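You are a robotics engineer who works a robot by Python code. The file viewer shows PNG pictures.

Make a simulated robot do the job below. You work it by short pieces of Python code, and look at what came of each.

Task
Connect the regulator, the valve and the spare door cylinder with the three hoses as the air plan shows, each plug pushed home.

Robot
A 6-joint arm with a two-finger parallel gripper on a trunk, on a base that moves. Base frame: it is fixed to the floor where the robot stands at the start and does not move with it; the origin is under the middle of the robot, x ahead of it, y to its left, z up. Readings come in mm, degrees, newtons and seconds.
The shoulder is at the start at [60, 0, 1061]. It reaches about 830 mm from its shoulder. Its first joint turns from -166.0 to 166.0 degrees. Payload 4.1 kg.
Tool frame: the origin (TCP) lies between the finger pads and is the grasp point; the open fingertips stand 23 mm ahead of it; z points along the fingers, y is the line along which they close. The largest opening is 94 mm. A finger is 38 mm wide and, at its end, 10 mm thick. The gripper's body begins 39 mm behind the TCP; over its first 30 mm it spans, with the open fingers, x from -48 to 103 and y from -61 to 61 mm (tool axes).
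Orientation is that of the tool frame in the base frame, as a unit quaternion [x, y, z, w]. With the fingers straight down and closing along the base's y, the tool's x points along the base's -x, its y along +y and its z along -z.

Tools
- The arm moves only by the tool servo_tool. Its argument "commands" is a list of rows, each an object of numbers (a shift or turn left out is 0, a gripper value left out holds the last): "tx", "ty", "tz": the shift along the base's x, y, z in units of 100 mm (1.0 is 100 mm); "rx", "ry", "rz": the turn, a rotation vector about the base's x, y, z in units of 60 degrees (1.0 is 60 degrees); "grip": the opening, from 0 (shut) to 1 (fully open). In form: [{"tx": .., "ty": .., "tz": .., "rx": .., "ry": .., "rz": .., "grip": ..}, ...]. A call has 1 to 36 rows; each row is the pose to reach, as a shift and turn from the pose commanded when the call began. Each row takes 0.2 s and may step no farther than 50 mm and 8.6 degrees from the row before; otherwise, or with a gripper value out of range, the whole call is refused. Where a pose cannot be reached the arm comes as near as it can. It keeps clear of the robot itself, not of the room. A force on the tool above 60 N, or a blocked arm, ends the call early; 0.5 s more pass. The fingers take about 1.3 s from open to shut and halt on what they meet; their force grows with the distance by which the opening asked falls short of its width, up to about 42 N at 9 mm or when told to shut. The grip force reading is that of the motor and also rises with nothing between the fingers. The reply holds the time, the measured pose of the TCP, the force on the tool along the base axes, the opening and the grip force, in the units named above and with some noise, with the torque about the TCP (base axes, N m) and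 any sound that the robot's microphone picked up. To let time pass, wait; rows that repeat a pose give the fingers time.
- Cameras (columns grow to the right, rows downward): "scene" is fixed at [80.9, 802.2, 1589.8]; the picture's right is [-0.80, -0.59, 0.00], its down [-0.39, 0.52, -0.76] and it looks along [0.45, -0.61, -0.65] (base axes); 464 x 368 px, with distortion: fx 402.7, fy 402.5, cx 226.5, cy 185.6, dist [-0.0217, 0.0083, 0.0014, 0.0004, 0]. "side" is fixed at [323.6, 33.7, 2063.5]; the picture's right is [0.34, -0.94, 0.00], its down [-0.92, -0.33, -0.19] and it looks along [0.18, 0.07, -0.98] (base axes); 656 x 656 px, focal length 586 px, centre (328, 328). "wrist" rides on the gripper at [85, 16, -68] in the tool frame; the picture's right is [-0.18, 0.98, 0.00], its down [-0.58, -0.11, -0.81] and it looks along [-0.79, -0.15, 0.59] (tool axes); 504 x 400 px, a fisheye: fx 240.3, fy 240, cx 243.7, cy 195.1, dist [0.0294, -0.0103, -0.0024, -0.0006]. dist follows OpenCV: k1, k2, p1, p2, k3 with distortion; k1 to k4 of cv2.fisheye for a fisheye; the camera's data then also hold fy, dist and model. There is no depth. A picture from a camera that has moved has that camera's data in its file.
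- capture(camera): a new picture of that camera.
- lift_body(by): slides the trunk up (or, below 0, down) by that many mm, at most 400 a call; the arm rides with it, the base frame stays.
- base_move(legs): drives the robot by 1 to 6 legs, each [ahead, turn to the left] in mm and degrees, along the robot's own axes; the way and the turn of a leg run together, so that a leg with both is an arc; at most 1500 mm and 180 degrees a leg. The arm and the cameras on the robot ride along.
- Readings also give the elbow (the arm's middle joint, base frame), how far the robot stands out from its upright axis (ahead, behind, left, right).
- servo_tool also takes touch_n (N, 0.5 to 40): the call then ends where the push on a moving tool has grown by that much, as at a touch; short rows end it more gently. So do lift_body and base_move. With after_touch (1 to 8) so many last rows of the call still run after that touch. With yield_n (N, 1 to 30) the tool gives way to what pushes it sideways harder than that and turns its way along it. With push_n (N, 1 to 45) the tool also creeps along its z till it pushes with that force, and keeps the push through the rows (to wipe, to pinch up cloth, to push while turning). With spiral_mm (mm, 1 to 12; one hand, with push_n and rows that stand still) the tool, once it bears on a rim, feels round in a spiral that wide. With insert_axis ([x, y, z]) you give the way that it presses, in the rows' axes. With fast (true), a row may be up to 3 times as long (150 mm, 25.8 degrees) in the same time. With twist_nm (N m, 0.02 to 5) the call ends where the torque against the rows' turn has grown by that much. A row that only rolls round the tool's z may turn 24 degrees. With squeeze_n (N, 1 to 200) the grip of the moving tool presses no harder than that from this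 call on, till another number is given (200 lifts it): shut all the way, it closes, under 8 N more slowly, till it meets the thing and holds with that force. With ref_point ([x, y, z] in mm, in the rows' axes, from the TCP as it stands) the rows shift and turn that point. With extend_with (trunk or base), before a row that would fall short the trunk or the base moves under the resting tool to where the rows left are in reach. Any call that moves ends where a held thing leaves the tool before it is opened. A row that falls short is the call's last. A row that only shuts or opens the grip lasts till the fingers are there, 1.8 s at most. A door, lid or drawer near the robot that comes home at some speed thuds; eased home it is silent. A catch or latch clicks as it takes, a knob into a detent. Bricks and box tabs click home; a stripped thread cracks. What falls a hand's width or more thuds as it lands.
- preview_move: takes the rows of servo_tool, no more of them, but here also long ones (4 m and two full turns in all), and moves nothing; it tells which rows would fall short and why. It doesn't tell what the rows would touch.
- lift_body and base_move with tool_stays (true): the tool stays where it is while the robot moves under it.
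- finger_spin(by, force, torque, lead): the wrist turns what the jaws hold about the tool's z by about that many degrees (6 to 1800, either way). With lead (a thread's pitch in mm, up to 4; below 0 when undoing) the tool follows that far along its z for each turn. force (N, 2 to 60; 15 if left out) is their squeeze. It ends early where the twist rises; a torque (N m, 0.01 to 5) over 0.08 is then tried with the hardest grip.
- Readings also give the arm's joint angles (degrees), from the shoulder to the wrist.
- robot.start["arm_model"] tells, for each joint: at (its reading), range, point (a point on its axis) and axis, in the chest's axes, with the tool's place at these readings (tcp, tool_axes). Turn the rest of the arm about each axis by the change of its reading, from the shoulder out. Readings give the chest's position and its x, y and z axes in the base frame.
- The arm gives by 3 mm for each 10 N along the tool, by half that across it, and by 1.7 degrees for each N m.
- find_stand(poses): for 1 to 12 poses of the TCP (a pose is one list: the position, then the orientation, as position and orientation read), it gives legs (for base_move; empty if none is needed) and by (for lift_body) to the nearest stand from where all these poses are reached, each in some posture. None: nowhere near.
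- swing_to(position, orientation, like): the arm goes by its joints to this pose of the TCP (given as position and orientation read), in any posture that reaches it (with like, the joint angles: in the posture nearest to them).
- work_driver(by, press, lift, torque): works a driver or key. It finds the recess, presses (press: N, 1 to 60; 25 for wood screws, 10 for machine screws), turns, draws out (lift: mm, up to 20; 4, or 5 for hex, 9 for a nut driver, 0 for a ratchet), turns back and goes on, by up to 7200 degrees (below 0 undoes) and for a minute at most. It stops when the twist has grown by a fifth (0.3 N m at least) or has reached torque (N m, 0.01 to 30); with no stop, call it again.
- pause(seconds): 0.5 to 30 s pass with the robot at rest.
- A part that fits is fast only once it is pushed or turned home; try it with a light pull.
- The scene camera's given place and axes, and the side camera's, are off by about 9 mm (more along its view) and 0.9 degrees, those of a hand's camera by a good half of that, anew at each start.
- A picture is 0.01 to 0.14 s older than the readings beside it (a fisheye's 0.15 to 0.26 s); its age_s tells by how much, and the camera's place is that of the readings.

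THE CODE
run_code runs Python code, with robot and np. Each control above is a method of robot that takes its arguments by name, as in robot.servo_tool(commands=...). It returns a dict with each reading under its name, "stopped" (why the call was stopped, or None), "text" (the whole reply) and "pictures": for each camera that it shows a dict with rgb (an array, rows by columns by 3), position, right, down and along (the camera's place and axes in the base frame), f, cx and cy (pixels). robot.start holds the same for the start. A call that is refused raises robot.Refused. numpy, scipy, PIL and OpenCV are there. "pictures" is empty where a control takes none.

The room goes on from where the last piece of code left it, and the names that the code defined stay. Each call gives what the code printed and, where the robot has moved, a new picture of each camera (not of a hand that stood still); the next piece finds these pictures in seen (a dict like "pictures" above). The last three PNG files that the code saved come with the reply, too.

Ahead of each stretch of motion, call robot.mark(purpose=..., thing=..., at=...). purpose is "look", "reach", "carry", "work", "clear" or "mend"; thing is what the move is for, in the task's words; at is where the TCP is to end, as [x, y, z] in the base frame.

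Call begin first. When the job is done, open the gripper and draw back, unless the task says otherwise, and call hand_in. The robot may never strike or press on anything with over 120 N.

Request:
begin()

```text
The code runs in /workdir/runs/start0.
time: 0.0
position: [365.8, -211.6, 1219.1]
orientation: [0.0, 1.0, 0.0, 0.0]
contact_force: [0.5, 0.3, 0.3]
moment: [-0.02, -0.03, 0.01]
width: 93.9
grip_force: 0.1
joint angles: [34.6, -0.4, 0.0, 92.6, 0.0, 87.8, -34.6]
elbow: [89.2, -20.7, 1374.0]
trunk travel left (down, up): [-491.0, 99.0]
robot x, y, heading: [0.9, 0.4, 0.1]
stands out: [418.0, 255.0, 276.0, 272.0]
chest position: [0.8, 0.1, 1061.7]
chest axes: [[1.0, 0.0, 0.0], [0.0, 1.0, 0.0], [0.0, 0.0, 1.0]]
at 0 s; pictures: scene, wrist, side
```

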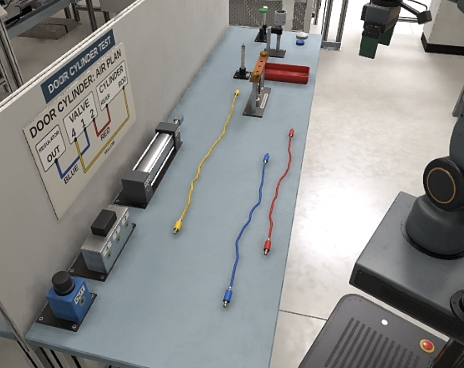

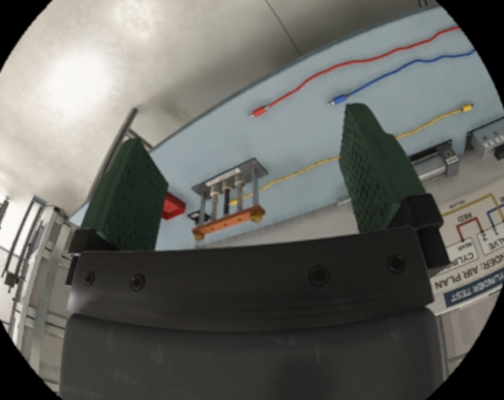

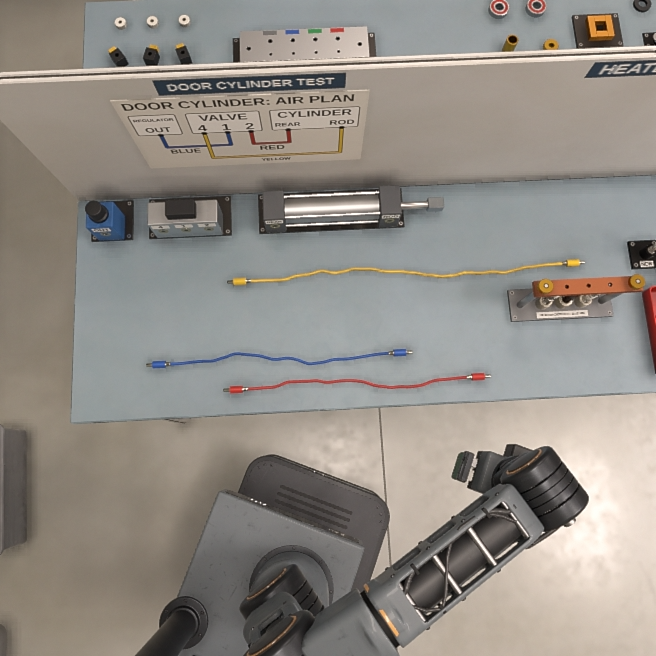

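```python
import cv2, os
from PIL import Image
print(robot.start.keys())
for k,v in robot.start.items():
    if k!='pictures': print(k, v)
for c,p in robot.start['pictures'].items():
    print(c,{k:v for k,v in p.items() if k!='rgb'})
def crop(p,box,s,name):
    im=p['rgb'] if isinstance(p,dict) else p
    x0,y0,x1,y1=box
    c=cv2.resize(im[y0:y1,x0:x1],None,fx=s,fy=s,interpolation=cv2.INTER_CUBIC)
    Image.fromarray(c).save(name)
P=robot.start['pictures']
crop(P['side'],(70,60,460,260),4,'a.png')
crop(P['scene'],(0,40,230,350),4,'b.png')
```

```text
dict_keys(['stopped', 'text', 'time', 'position', 'orientation', 'contact_force', 'moment', 'width', 'grip_force', 'joint angles', 'elbow', 'trunk travel left (down, up)', 'robot x, y, heading', 'stands out', 'chest position', 'chest axes', 'pictures', 'arm_model'])
stopped None
text time: 0.0
position: [365.8, -211.6, 1219.1]
orientation: [0.0, 1.0, 0.0, 0.0]
contact_force: [0.5, 0.3, 0.3]
moment: [-0.02, -0.03, 0.01]
width: 93.9
grip_force: 0.1
joint angles: [34.6, -0.4, 0.0, 92.6, 0.0, 87.8, -34.6]
elbow: [89.2, -20.7, 1374.0]
trunk travel left (down, up): [-491.0, 99.0]
robot x, y, heading: [0.9, 0.4, 0.1]
stands out: [418.0, 255.0, 276.0, 272.0]
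chest position: [0.8, 0.1, 1061.7]
chest axes: [[1.0, 0.0, 0.0], [0.0, 1.0, 0.0], [0.0, 0.0, 1.0]]
time 0.0
position [365.8, -211.6, 1219.1]
orientation [0.0, 1.0, 0.0, 0.0]
contact_force [0.5, 0.3, 0.3]
moment [-0.02, -0.03, 0.01]
width 93.9
grip_force 0.1
joint angles [34.6, -0.4, 0.0, 92.6, 0.0, 87.8, -34.6]
elbow [89.2, -20.7, 1374.0]
trunk travel left (down, up) [-491.0, 99.0]
robot x, y, heading [0.9, 0.4, 0.1]
stands out [418.0, 255.0, 276.0, 272.0]
chest position [0.8, 0.1, 1061.7]
chest axes [[1.0, 0.0, 0.0], [0.0, 1.0, 0.0], [0.0, 0.0, 1.0]]
arm_model {'at': [34.58, -0.41, 0.0, 92.62, 0.0, 87.79, -34.58], 'range': [[-164.0, 164.0], [-84.0, 118.0], [0.0, 0.0], [2.0, 147.0], [-164.0, 164.0], [-115.0, 115.0], [-172.0, 172.0]], 'point': [[60.0, 0.0, -160.8], [60.0, 0.0, 0.1], [59.5, 0.4, 93.7], [88.0, -19.3, 312.5], [177.9, -81.3, 344.5], [366.3, -211.2, 335.7], [366.3, -211.2, 265.7]], 'axis': [[0.0, 0.0, -1.0], [0.5676, 0.8233, 0.0], [0.0, 0.0, 0.0], [0.5676, 0.8233, 0.0], [0.8227, -0.5672, -0.0386], [0.5676, 0.8233, -0.0001], [0.0, -0.0001, -1.0]], 'slides': [False, False, False, False, False, False, False], 'tcp': [366.3, -211.2, 158.7], 'tool_axes': [[-1.0, 0.0, 0.0], [0.0, 1.0, -0.0001], [0.0, -0.0001, -1.0]]}
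scene {'position': array([  80.9,  802.2, 1589.8]), 'right': array([-0.8049, -0.5934,  0.    ]), 'down': array([-0.3866,  0.5244, -0.7586]), 'along': array([ 0.4502, -0.6106, -0.6516]), 'f': 402.7, 'cx': 226.5, 'cy': 185.6, 'fy': 402.5, 'dist': array([-0.0217,  0.0083,  0.0014,  0.0004,  0.    ]), 'model': 'radial', 'age_s': 0.112}
wrist {'position': array([ 281. , -194.8, 1287.5]), 'right': array([0.1836, 0.983 , 0.0013]), 'down': array([ 0.5809, -0.1096,  0.8066]), 'along': array([ 0.793 , -0.1473, -0.5911]), 'f': 240.3, 'cx': 243.7, 'cy': 195.1, 'fy': 240.0, 'dist': array([ 0.0294, -0.0103, -0.0024, -0.0006]), 'model': 'fisheye', 'age_s': 0.202}
side {'position': array([ 323.6,   33.7, 2063.5]), 'right': array([ 0.3388, -0.9409,  0.    ]), 'down': array([-0.923 , -0.3323, -0.1942]), 'along': array([ 0.1827,  0.0658, -0.981 ]), 'f': 585.7, 'cx': 328.0, 'cy': 328.0, 'age_s': 0.111}
at 0 s; pictures: a.png, b.png
```

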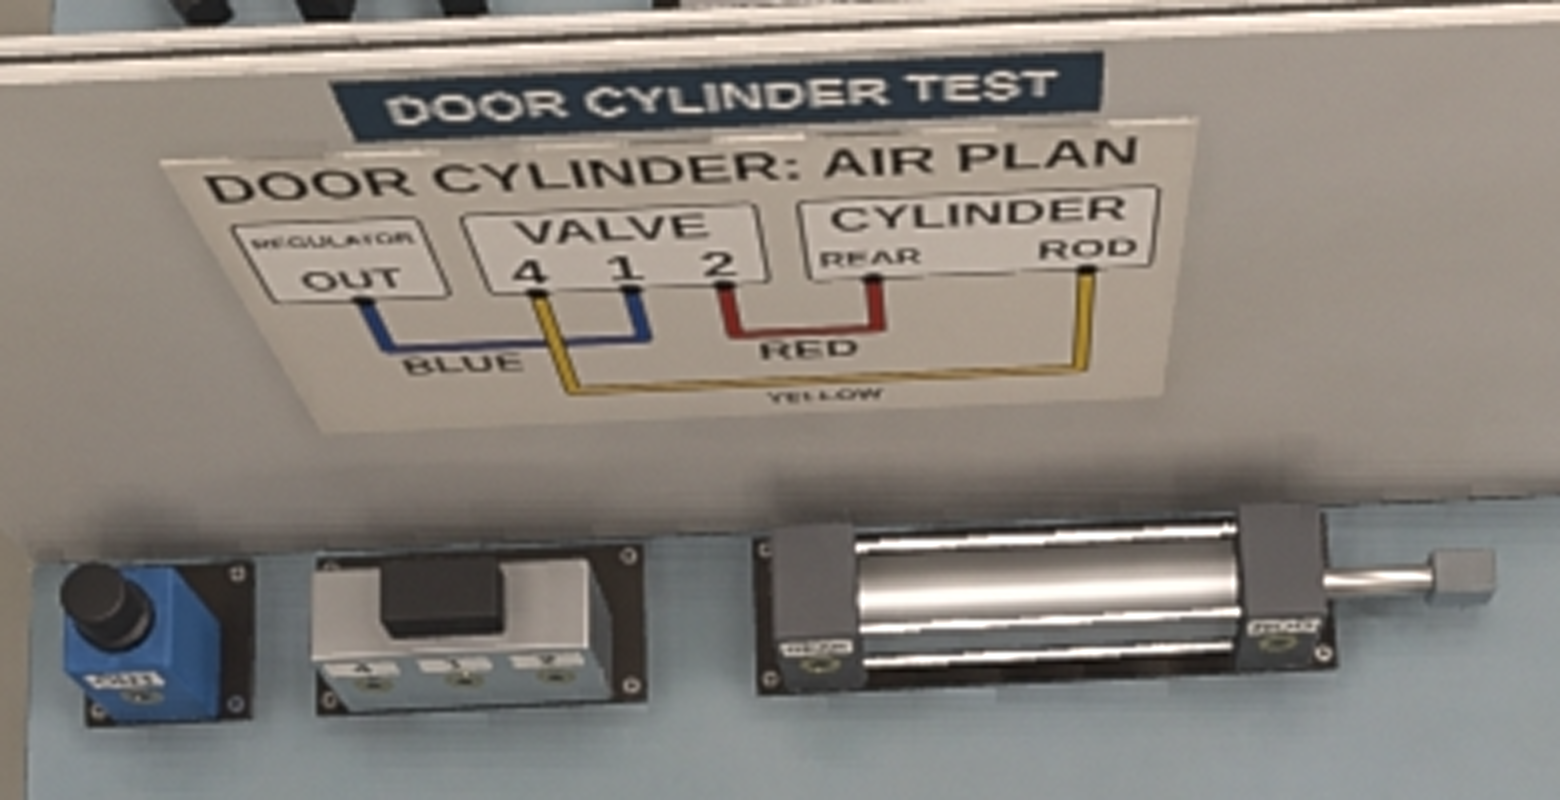

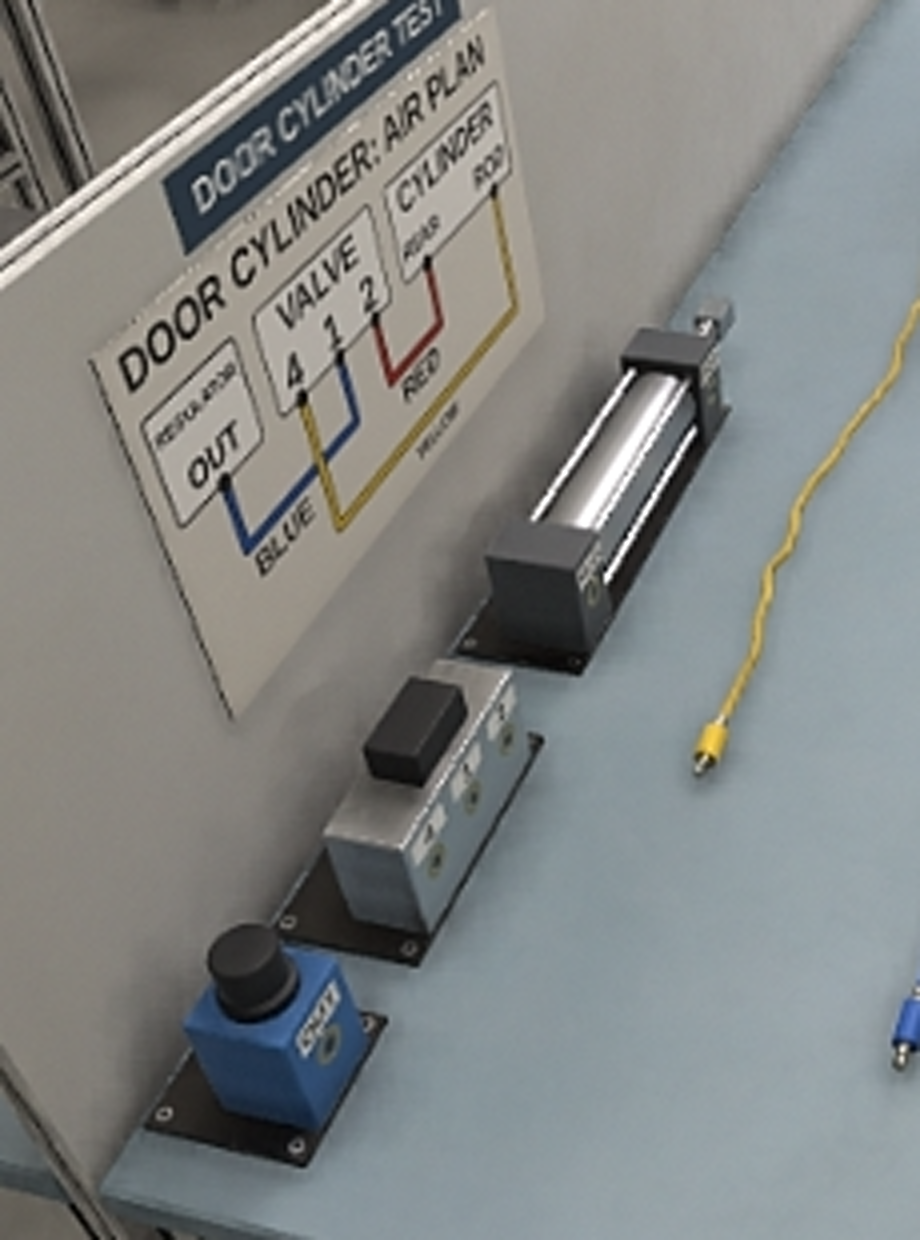

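```python
def cap(cam,n=1):
    ims=[]
    for i in range(n):
        r=robot.capture(camera=cam)
        p=r['pictures'][cam]
        ims.append(p['rgb'].astype(np.float32))
    q=dict(p); q['rgb']=np.clip(np.mean(ims,0),0,255).astype(np.uint8); q['r']={k:v for k,v in r.items() if k!='pictures'}
    return q
S0=cap('side',8); C0=cap('scene',8); W0=cap('wrist',8)
print(S0['r'])
def crop(p,box,s,name=None,grid=10,gain=1.0,pts=None):
    im=p['rgb'] if isinstance(p,dict) else p
    x0,y0,x1,y1=[int(round(b)) for b in box]
    x0=max(x0,0);y0=max(y0,0)
    c=cv2.resize(im[y0:y1,x0:x1],None,fx=s,fy=s,interpolation=cv2.INTER_CUBIC)
    if gain!=1: c=np.clip(c.astype(np.float32)*gain,0,255).astype(np.uint8)
    c=np.ascontiguousarray(c)
    if grid:
        for x in range((x0//grid+1)*grid,x1,grid):
            X=int((x-x0+0.5)*s); cv2.line(c,(X,0),(X,8),(255,255,0),1); cv2.putText(c,str(x),(X-12,20),0,0.4,(255,255,0),1)
        for y in range((y0//grid+1)*grid,y1,grid):
            Y=int((y-y0+0.5)*s); cv2.line(c,(0,Y),(8,Y),(255,255,0),1); cv2.putText(c,str(y),(10,Y+4),0,0.4,(255,255,0),1)
    if pts is not None:
        for q in pts:
            X=int((q[0]-x0+0.5)*s);Y=int((q[1]-y0+0.5)*s)
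            cv2.drawMarker(c,(X,Y),(255,0,255),cv2.MARKER_CROSS,9,1)
    if name: Image.fromarray(c).save(name)
    return c
crop(S0,(75,185,245,250),9,'a.png')
crop(S0,(250,175,450,245),8,'b.png')
crop(C0,(25,195,145,340),9,'c.png')
```

```text
{'stopped': None, 'text': 'taken', 'taken': ''}
at 0 s; pictures: a.png, b.png, c.png
```

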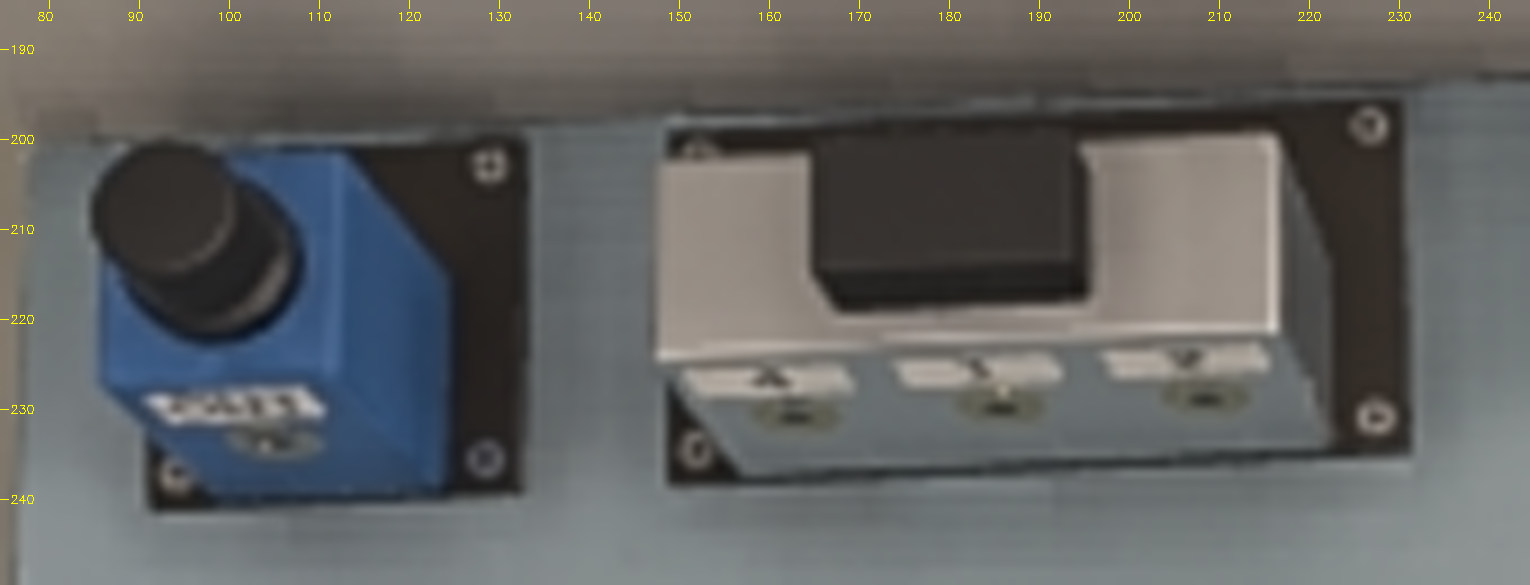

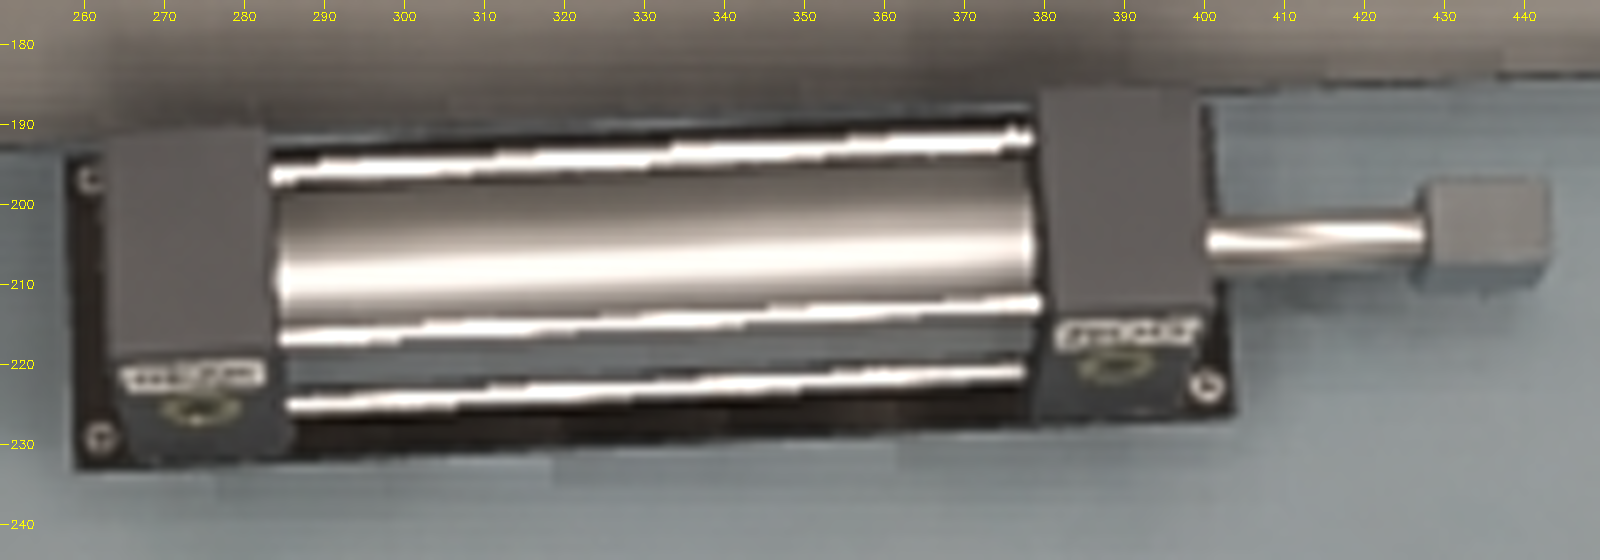

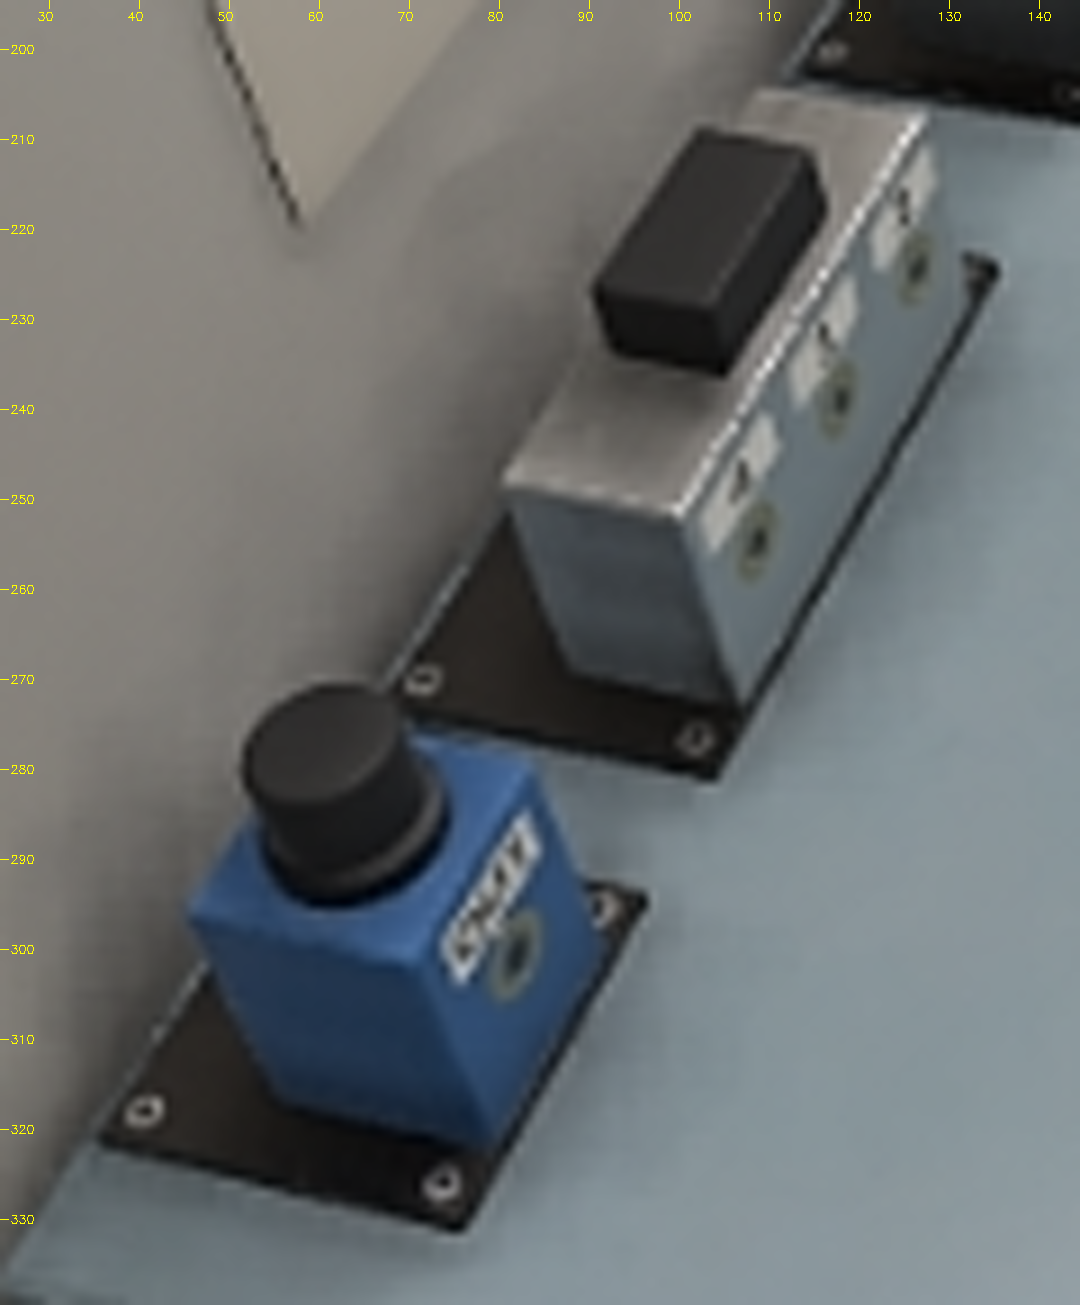

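```python
def mosaic(items,name,cols=3):
    h=max(i.shape[0] for i in items); w=max(i.shape[1] for i in items)
    rows=(len(items)+cols-1)//cols
    M=np.zeros((rows*h,cols*w,3),np.uint8)
    for k,i in enumerate(items):
        M[(k//cols)*h:(k//cols)*h+i.shape[0],(k%cols)*w:(k%cols)*w+i.shape[1]]=i
    Image.fromarray(M).save(name)
sp=[(238,282),(574,263),(160,364),(402,352),(236,390),(480,376)]
mosaic([crop(S0,(x-22,y-14,x+22,y+14),12,grid=5) for x,y in sp],'a.png',2)
cp=[(178,226),(237,93),(227,297),(266,159),(267,246),(291,133)]
mosaic([crop(C0,(x-16,y-18,x+16,y+18),12,grid=5) for x,y in cp],'b.png',3)
crop(C0,(105,105,195,215),11,'c.png')
```

```text
at 0 s; pictures: a.png, b.png, c.png
```

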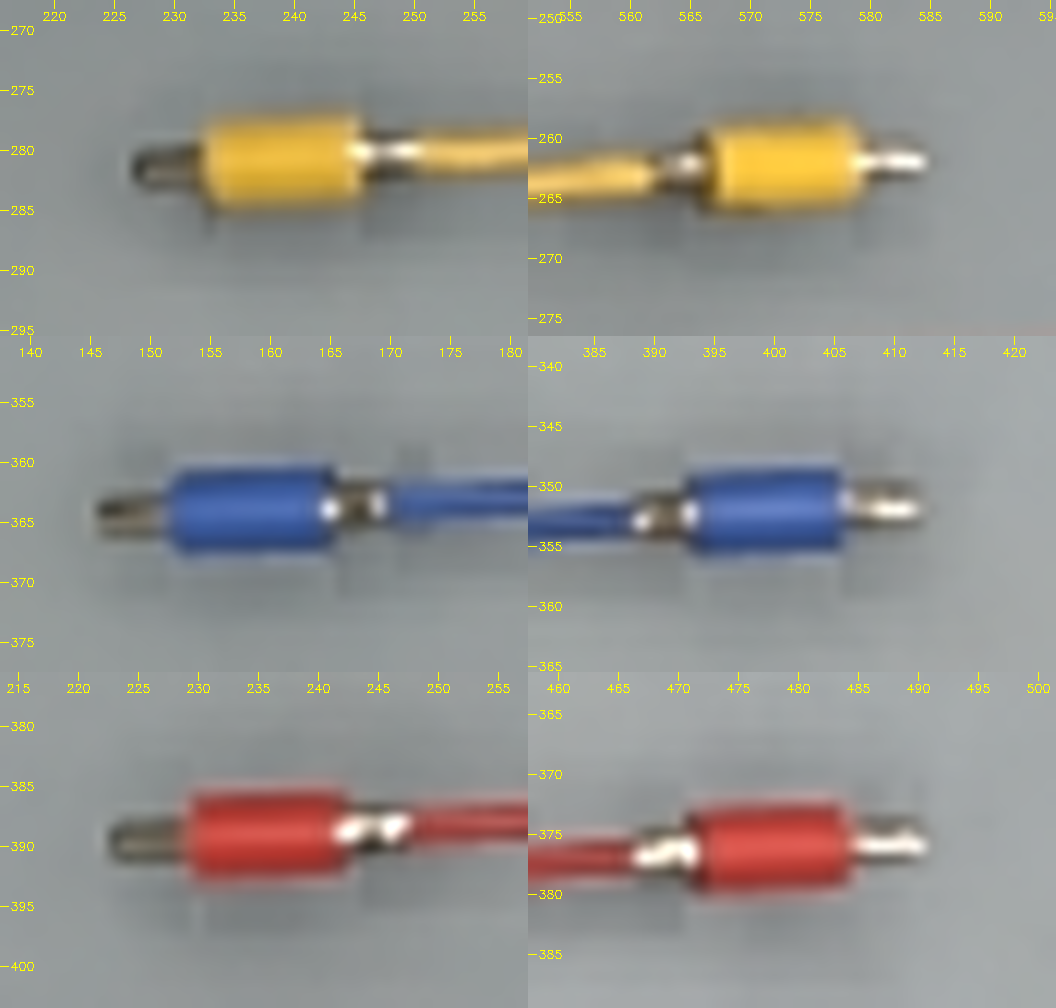

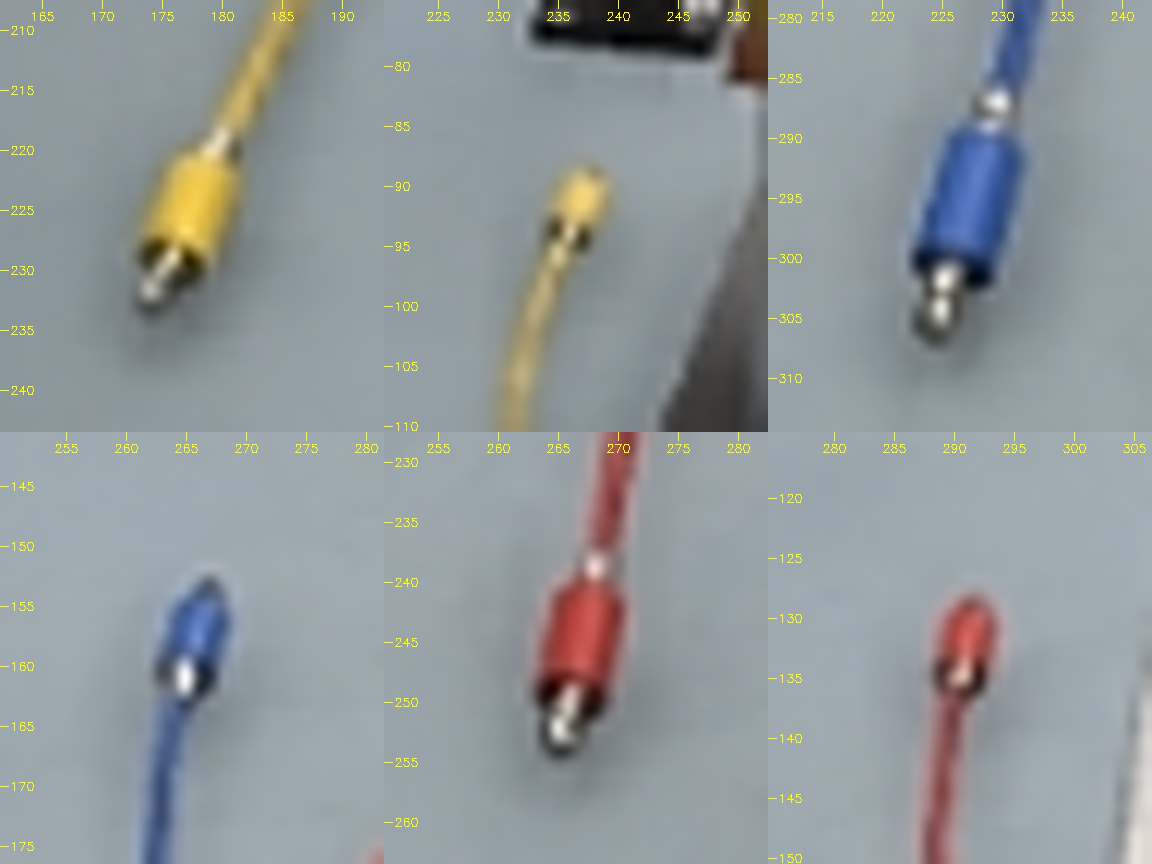

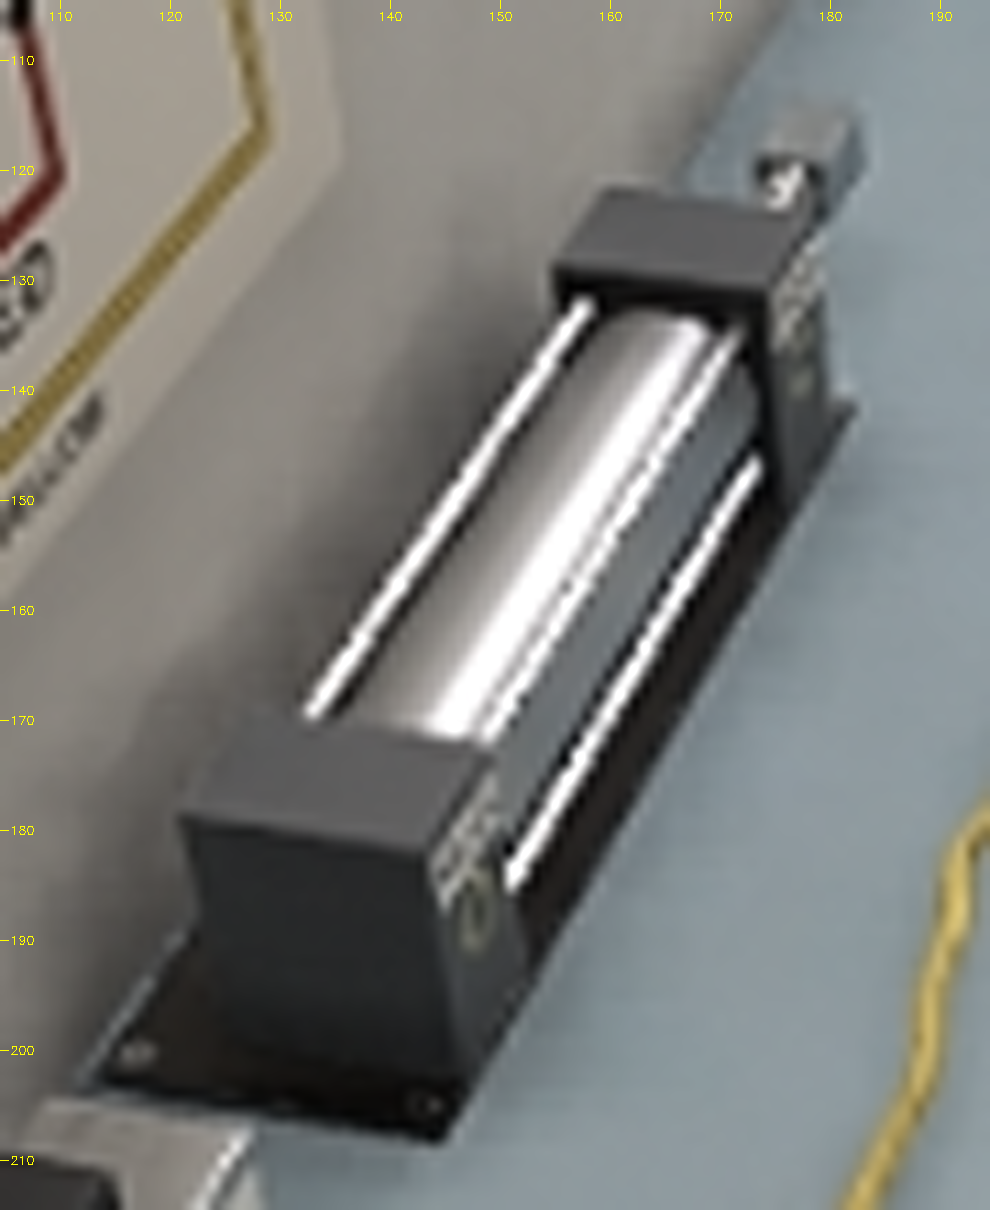

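```python
from scipy.spatial.transform import Rotation as Rot
from scipy.optimize import least_squares
np.set_printoptions(precision=2,suppress=True,linewidth=160)
def camR(p): 
    M=np.array([p['right'],p['down'],p['along']],float).T
    u,_,vt=np.linalg.svd(M); return u@vt
def Kof(p): return np.array([[p['f'],0,p['cx']],[0,p.get('fy',p['f']),p['cy']],[0,0,1.]])
def ray_c(p,uv):
    uv=np.array(uv,float).reshape(-1,1,2)
    if p.get('model')=='fisheye':
        x=(uv[:,0,0]-p['cx'])/p['f']; y=(uv[:,0,1]-p['cy'])/p['fy']; td=np.hypot(x,y); th=td.copy(); k=p['dist']
        for _ in range(20):
            th=td/(1+k[0]*th**2+k[1]*th**4+k[2]*th**6+k[3]*th**8)
        s=np.sin(th)/np.maximum(td,1e-9)
        return np.c_[x*s,y*s,np.cos(th)]
    n=cv2.undistortPoints(uv,Kof(p),np.array(p.get('dist',np.zeros(5)),float)).reshape(-1,2)
    d=np.c_[n,np.ones(len(n))]; return d/np.linalg.norm(d,axis=1,keepdims=True)
def ray(p,uv): return (ray_c(p,uv)@camR(p).T)[0]
def proj_c(p,X):
    X=np.array(X,float).reshape(-1,3)
    if p.get('model')=='fisheye':
        r=np.hypot(X[:,0],X[:,1]); th=np.arctan2(r,X[:,2]); k=p['dist']
        td=th*(1+k[0]*th**2+k[1]*th**4+k[2]*th**6+k[3]*th**8)
        return np.c_[p['f']*td*X[:,0]/r+p['cx'],p['fy']*td*X[:,1]/r+p['cy']]
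    return cv2.projectPoints(X,np.zeros(3),np.zeros(3),Kof(p),np.array(p.get('dist',np.zeros(5)),float))[0].reshape(-1,2)
def proj(p,X):
    X=np.array(X,float).reshape(-1,3)
    return proj_c(p,(X-p['position'])@camR(p))
def tri(obs):
    A=np.zeros((3,3));b=np.zeros(3)
    for p,uv in obs:
        d=ray(p,uv); M=np.eye(3)-np.outer(d,d); A+=M; b+=M@p['position']
    X=np.linalg.solve(A,b)
    return X,[float(np.linalg.norm(np.cross(X-p['position'],ray(p,uv)))) for p,uv in obs]
def onz(p,uv,z):
    d=ray(p,uv); return p['position']+d*(z-p['position'][2])/d[2]
F={ 'OUT':((105.0,233.4),(81.9,300.6)),
'V4':((162.8,230.7),(108.6,254.6)),'V1':((185.7,229.6),(117.7,239.0)),'V2':((208.4,228.6),(126.3,224.2)),
'REAR':((274.6,225.6),(148.0,187.3)),'ROD':((389.0,220.1),(177.5,137.8)),
'YL':((239.1,280.9),(177.4,225.2)),'YR':((572.7,262.3),(236.7,92.0)),
'BL':((158.6,364.0),(227.2,295.6)),'BR':((399.3,352.0),(265.8,158.4)),
'RL':((236.0,389.1),(266.8,245.5)),'RR':((477.6,376.2),(291.0,132.8)),
's1':((94.0,237.3),(73.6,325.9)),'s2':((128.4,235.3),(91.3,295.4)),'s3':((151.8,234.5),(101.7,276.6)),
's4':((227.3,230.8),(132.7,224.8)),'s5':((262.0,229.1),(143.0,204.9)),'s6':((261.0,196.8),(117.0,200.1)),'s7':((152.2,202.2),(71.5,270.0)),
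'vtl':((147.6,224.5),(99.9,252.0)),'vtr':((216.4,221.3),(127.2,207.0)),'vbl':((147.6,202.3),(80.4,248.4)),
}
X0={}
for k,(a,b) in F.items():
    X,e=tri([(S0,a),(C0,b)]); X0[k]=X; print(k,X,np.round(e,1))
crop(W0,(230,10,504,200),5,'a.png')
```

```text
OUT [568.82 611.05 916.12] [0.2 0.2]
V4 [615.79 502.44 914.08] [0.9 0.9]
V1 [634.69 459.48 912.64] [1.2 1.2]
V2 [652.94 416.22 912.61] [1.5 1.5]
REAR [707.08 290.34 910.12] [2.2 2.2]
ROD [801.21  70.55 906.34] [2.7 2.7]
YL [578.54 324.23 877.58] [2.7 2.7]
YR [ 858.21 -323.92  875.04] [4.7 4.7]
BL [360.62 413.95 879.82] [4. 4.]
BR [551.74 -39.76 872.71] [4.3 4.3]
RL [367.61 247.84 875.77] [5. 5.]
RR [ 559.25 -205.7   872.56] [5. 5.]
s1 [560.57 646.95 881.85] [0.6 0.6]
s2 [589.74 581.03 879.36] [0.3 0.3]
s3 [609.35 536.03 878.  ] [1.2 1.2]
s4 [671.35 387.74 875.87] [0.2 0.2]
s5 [702.07 320.67 873.86] [1.7 1.7]
s6 [769.62 348.88 874.82] [1.5 1.5]
s7 [676.83 563.92 877.88] [0.8 0.8]
vtl [609.3  523.07 946.99] [1.1 1.1]
vtr [663.52 395.95 946.1 ] [1.8 1.8]
vbl [651.96 541.11 946.3 ] [0.5 0.5]
at 0 s; pictures: a.png
```

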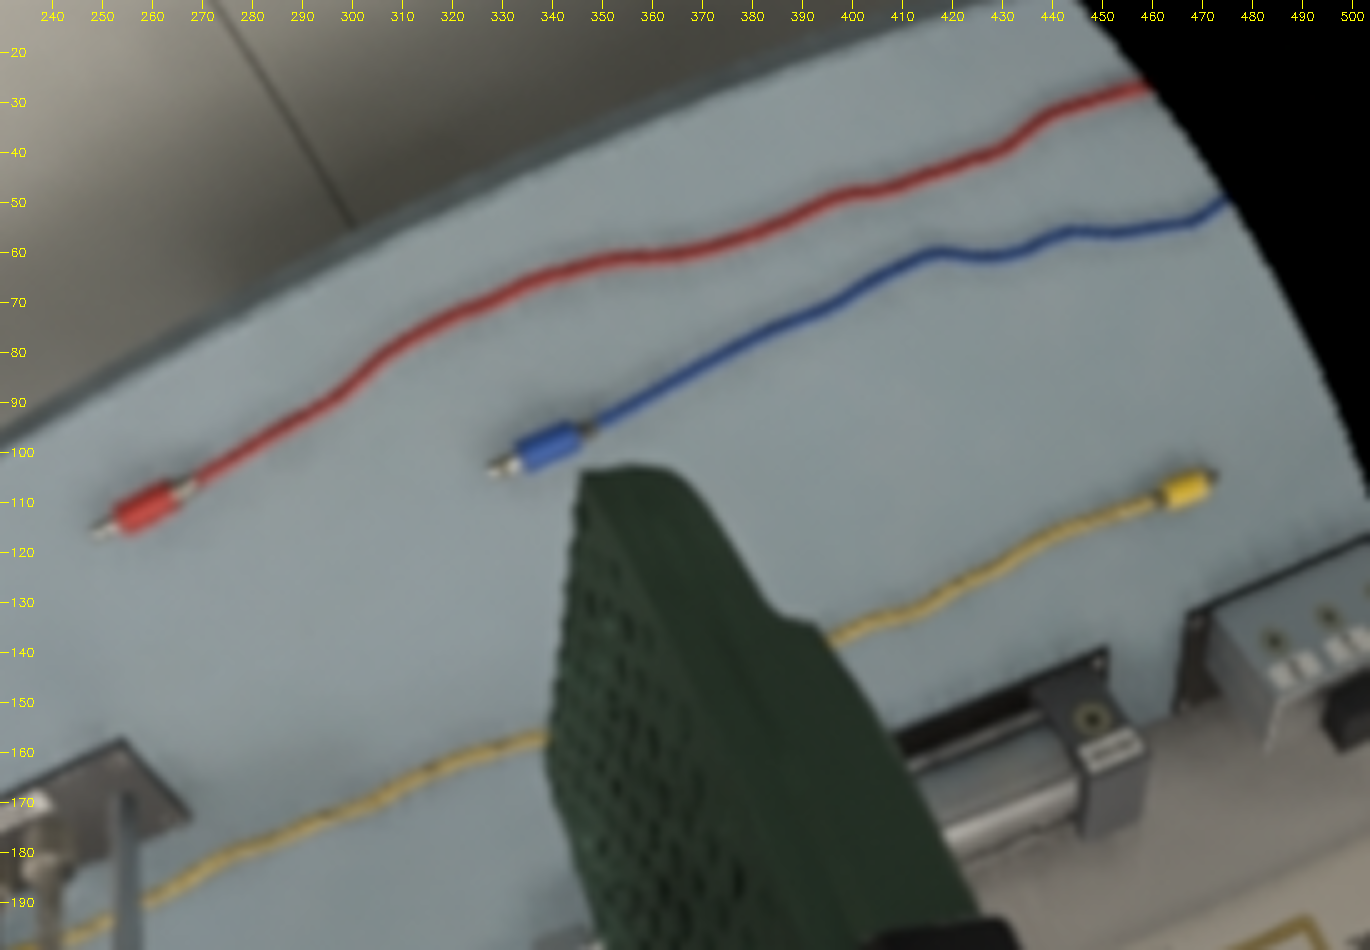

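```python
crop(C0,(340,0,440,70),12,'a.png',gain=1.8)
crop(S0,(435,430,600,540),8,'b.png',gain=1.6)
crop(W0,(50,80,460,330),3.5,'c.png',gain=2.0,grid=20)
for uv in [(72,421),(380,406),(655,392),(77,201),(440,184)]:
    print(uv,onz(S0,uv,868))
print(tri([(S0,(219,490)),(C0,(357,263))]),tri([(S0,(364,546)),(C0,(401,192))]))
```

```text
(72, 421) [191.36 535.   868.  ]
(380, 406) [430.3  -39.91 868.  ]
(655, 392) [ 646.85 -557.75  868.  ]
(77, 201) [626.22 722.66 868.  ]
(440, 184) [931.33  -7.83 868.  ]
(array([175.45, 200.87, 908.19]), [3.3820459417925726, 3.382045941792687]) (array([173.98, -92.81, 901.22]), [4.967768541632457, 4.967768541632498])
at 0 s; pictures: a.png, b.png, c.png
```

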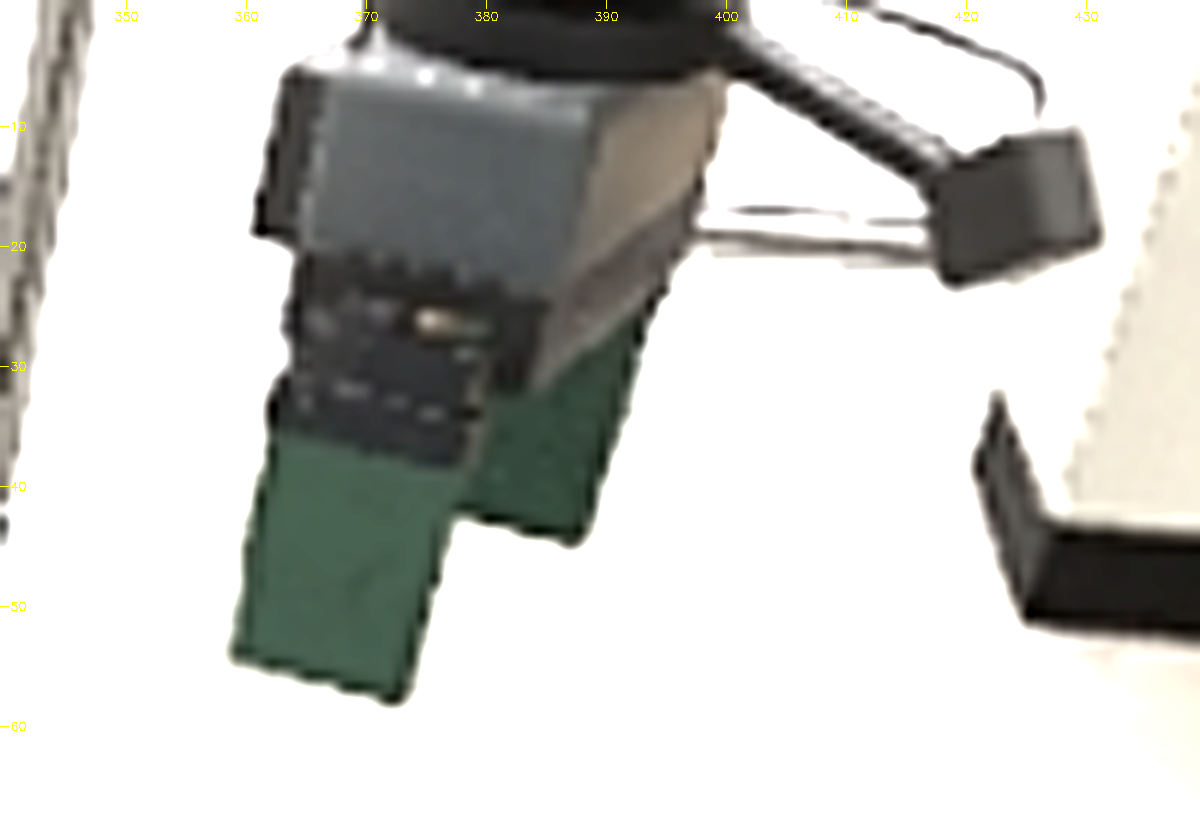

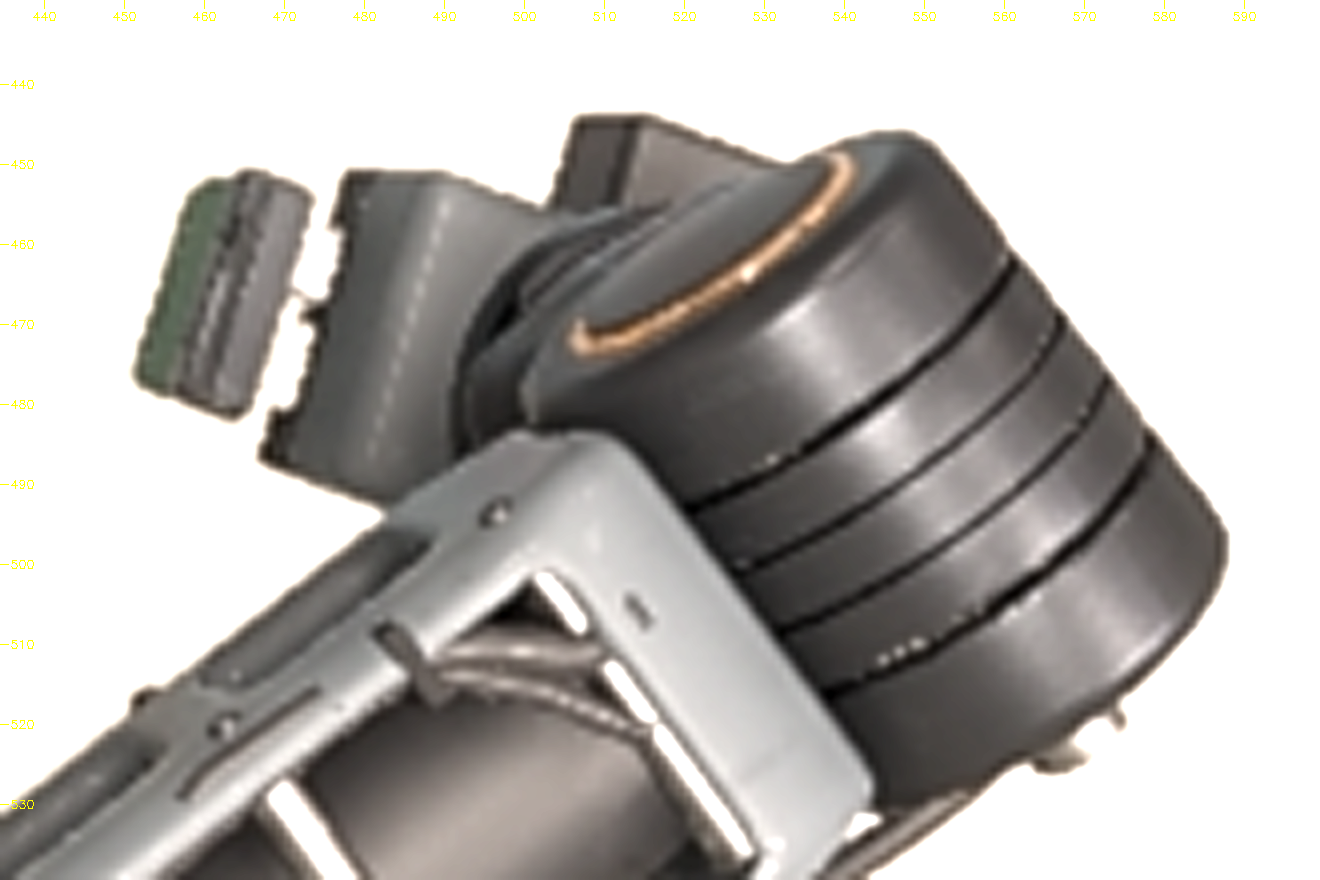

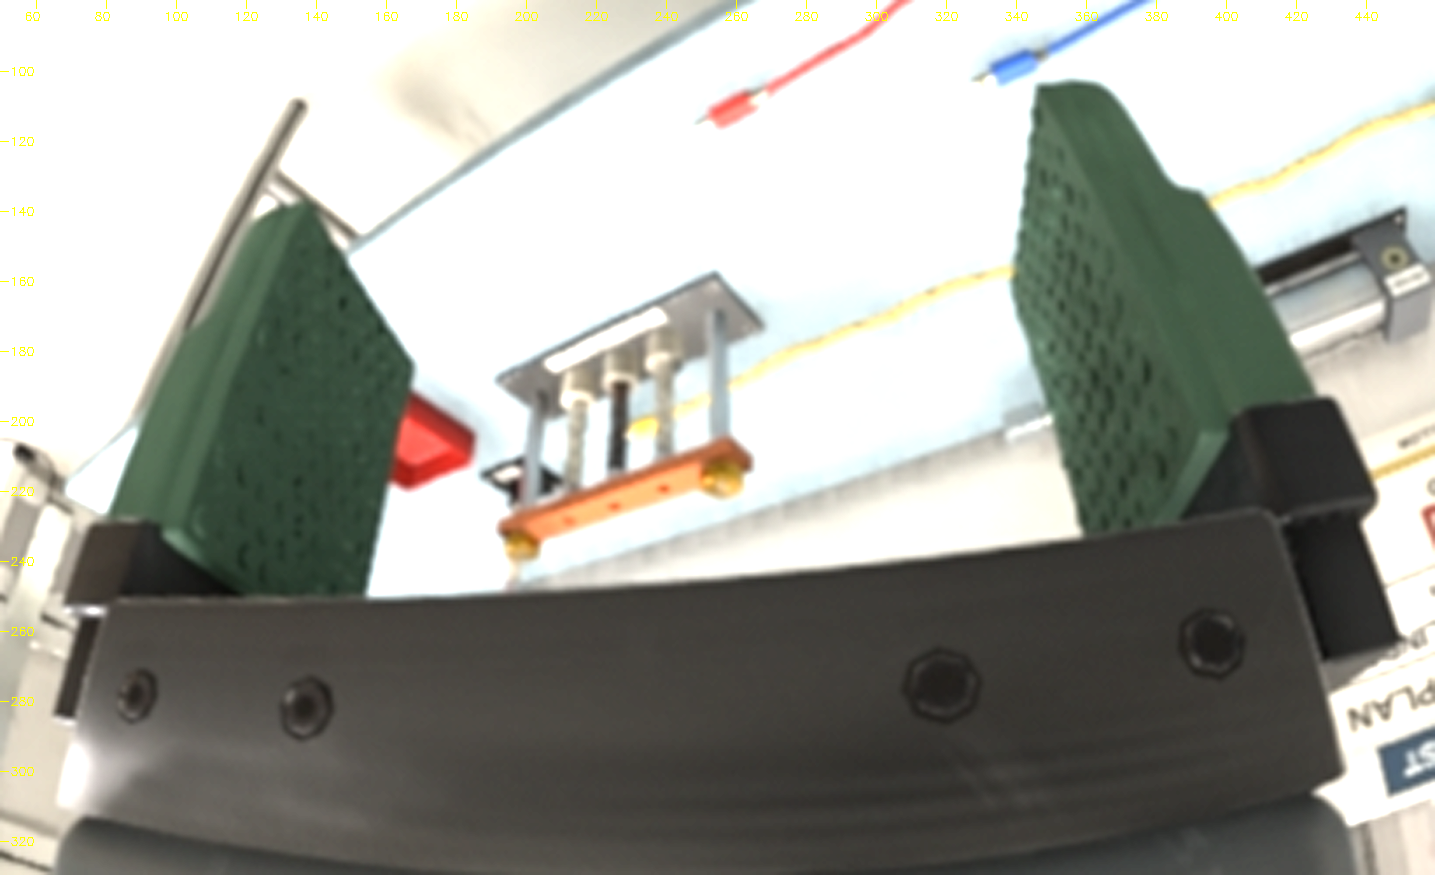

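```python
p0=np.array(robot.start['position']); R0=Rot.from_quat(robot.start['orientation']).as_matrix()
tp=np.array([[19,47,23],[-19,47,23],[19,-47,23],[-19,-47,23],[19,57,23],[-19,57,23]])
print(proj(W0,p0+tp@R0.T)); print(proj(C0,p0+tp@R0.T)); print(proj(S0,p0+tp@R0.T))
def onplane(p,uv,pt,nrm):
    d=ray(p,uv); return p['position']+d*np.dot(pt-p['position'],nrm)/np.dot(d,nrm)
for uv,y in [((346,104),47),((339,160),47),((136,138),-47),((168,185),-47),((393,203),47),((105,239),-47)]:
    print(uv,R0.T@(onplane(W0,uv,p0+R0[:,1]*y,R0[:,1])-p0))
print('scene')
for uv,y in [((358.5,54.3),55),((373,58.3),55),((362,35.5),62),((363,5),20),((360.5,19),20),((365,6),45),((389,9.5),45),((384,33),45)]:
    print(uv,R0.T@(onplane(C0,uv,p0+R0[:,1]*y,R0[:,1])-p0))
for a,b in [((506.5,444),(360.5,19)),((514.5,444),(363,5)),((458,452.5),(358.5,54.3)),((451,477),(373,58.3))]:
    X,e=tri([(S0,a),(C0,b)]); print(R0.T@(X-p0),e)
th=np.radians(23.3); N=np.array([np.cos(th),np.sin(th),0]); T=np.array([-np.sin(th),np.cos(th),0]); Z=np.array([0,0,1.])
B=np.array([N,T,Z])
for k,a,b in [('knob',(92.7,207.5),(60.8,277)),('sol',(164.8,214.8),(103,228.5)),('regtop',(85.5,227),(70.5,301.5)),('cyltop',(262.8,219.5),(143,182))]:
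    X,e=tri([(S0,a),(C0,b)]); print(k,B@X,e)
for k in X0: print(k,B@X0[k])
```

```text
[[333.99 111.07]
 [328.49 165.95]
 [145.39 139.95]
 [173.45 184.79]
 [354.02 109.68]
 [344.94 164.25]]
[[375.6   56.85]
 [360.59  53.06]
 [388.93  44.95]
 [374.55  41.56]
 [374.08  58.2 ]
 [359.01  54.37]]
[[463.24 476.1 ]
 [471.02 450.69]
 [526.21 499.08]
 [533.53 473.3 ]
 [456.6  473.67]
 [464.42 448.3 ]]
(346, 104) [32.27 47.    8.69]
(339, 160) [ 1.32 47.    8.15]
(136, 138) [ 25.75 -47.    17.01]
(168, 185) [-12.96 -47.    18.11]
(393, 203) [ 32.35  47.   -37.31]
(105, 239) [ 22.39 -47.   -34.95]
scene
(358.5, 54.3) [-20.9   55.    23.97]
(373, 58.3) [15.96 55.   24.7 ]
(362, 35.5) [-20.02  62.   -24.5 ]
(363, 5) [-46.63  20.   -78.91]
(360.5, 19) [-45.66  20.   -46.62]
(365, 6) [-33.18  45.   -84.96]
(389, 9.5) [ 22.29  45.   -87.47]
(384, 33) [ 24.16  45.   -35.19]
[-41.51  22.18 -47.64] [3.2529234727711795, 3.252923472771124]
[-42.16  21.71 -79.73] [3.700944092863096, 3.7009440928631934]
[-13.47  65.99  18.95] [3.741643872963367, 3.7416438729633623]
[22.63 64.92 20.01] [3.7507836768116607, 3.7507836768118583]
knob [791.67 335.56 982.16] [1.1725290531394883, 1.1725290531396617]
sol [774.44 197.87 972.29] [1.0848026396876627, 1.0848026396875337]
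regtop [765.24 361.87 951.15] [0.7007577070922058, 0.7007577070925942]
cyltop [764.85   7.68 944.99] [2.021352292793866, 2.0213522927937198]
OUT [764.12 336.22 916.12]
V4 [764.31 217.89 914.08]
V1 [764.68 170.96 912.64]
V2 [764.33 124.01 912.61]
REAR [764.26 -13.02 910.12]
ROD [ 763.77 -252.12  906.34]
YL [659.61  68.95 877.58]
YR [ 660.1  -636.97  875.04]
BL [494.94 237.55 879.82]
BR [ 491.02 -254.75  872.71]
RL [435.66  82.22 875.77]
RR [ 432.28 -410.13  872.56]
s1 [770.75 372.46 881.85]
s2 [771.46 300.37 879.36]
s3 [771.68 251.3  878.  ]
s4 [769.97  90.57 875.87]
s5 [771.65  16.82 873.86]
s6 [844.85  16.01 874.82]
s7 [844.69 250.21 877.88]
vtl [766.51 239.41 946.99]
vtr [766.02 101.21 946.1 ]
vbl [812.83 239.1  946.3 ]
at 0 s; pictures: none, as the robot has not moved
```

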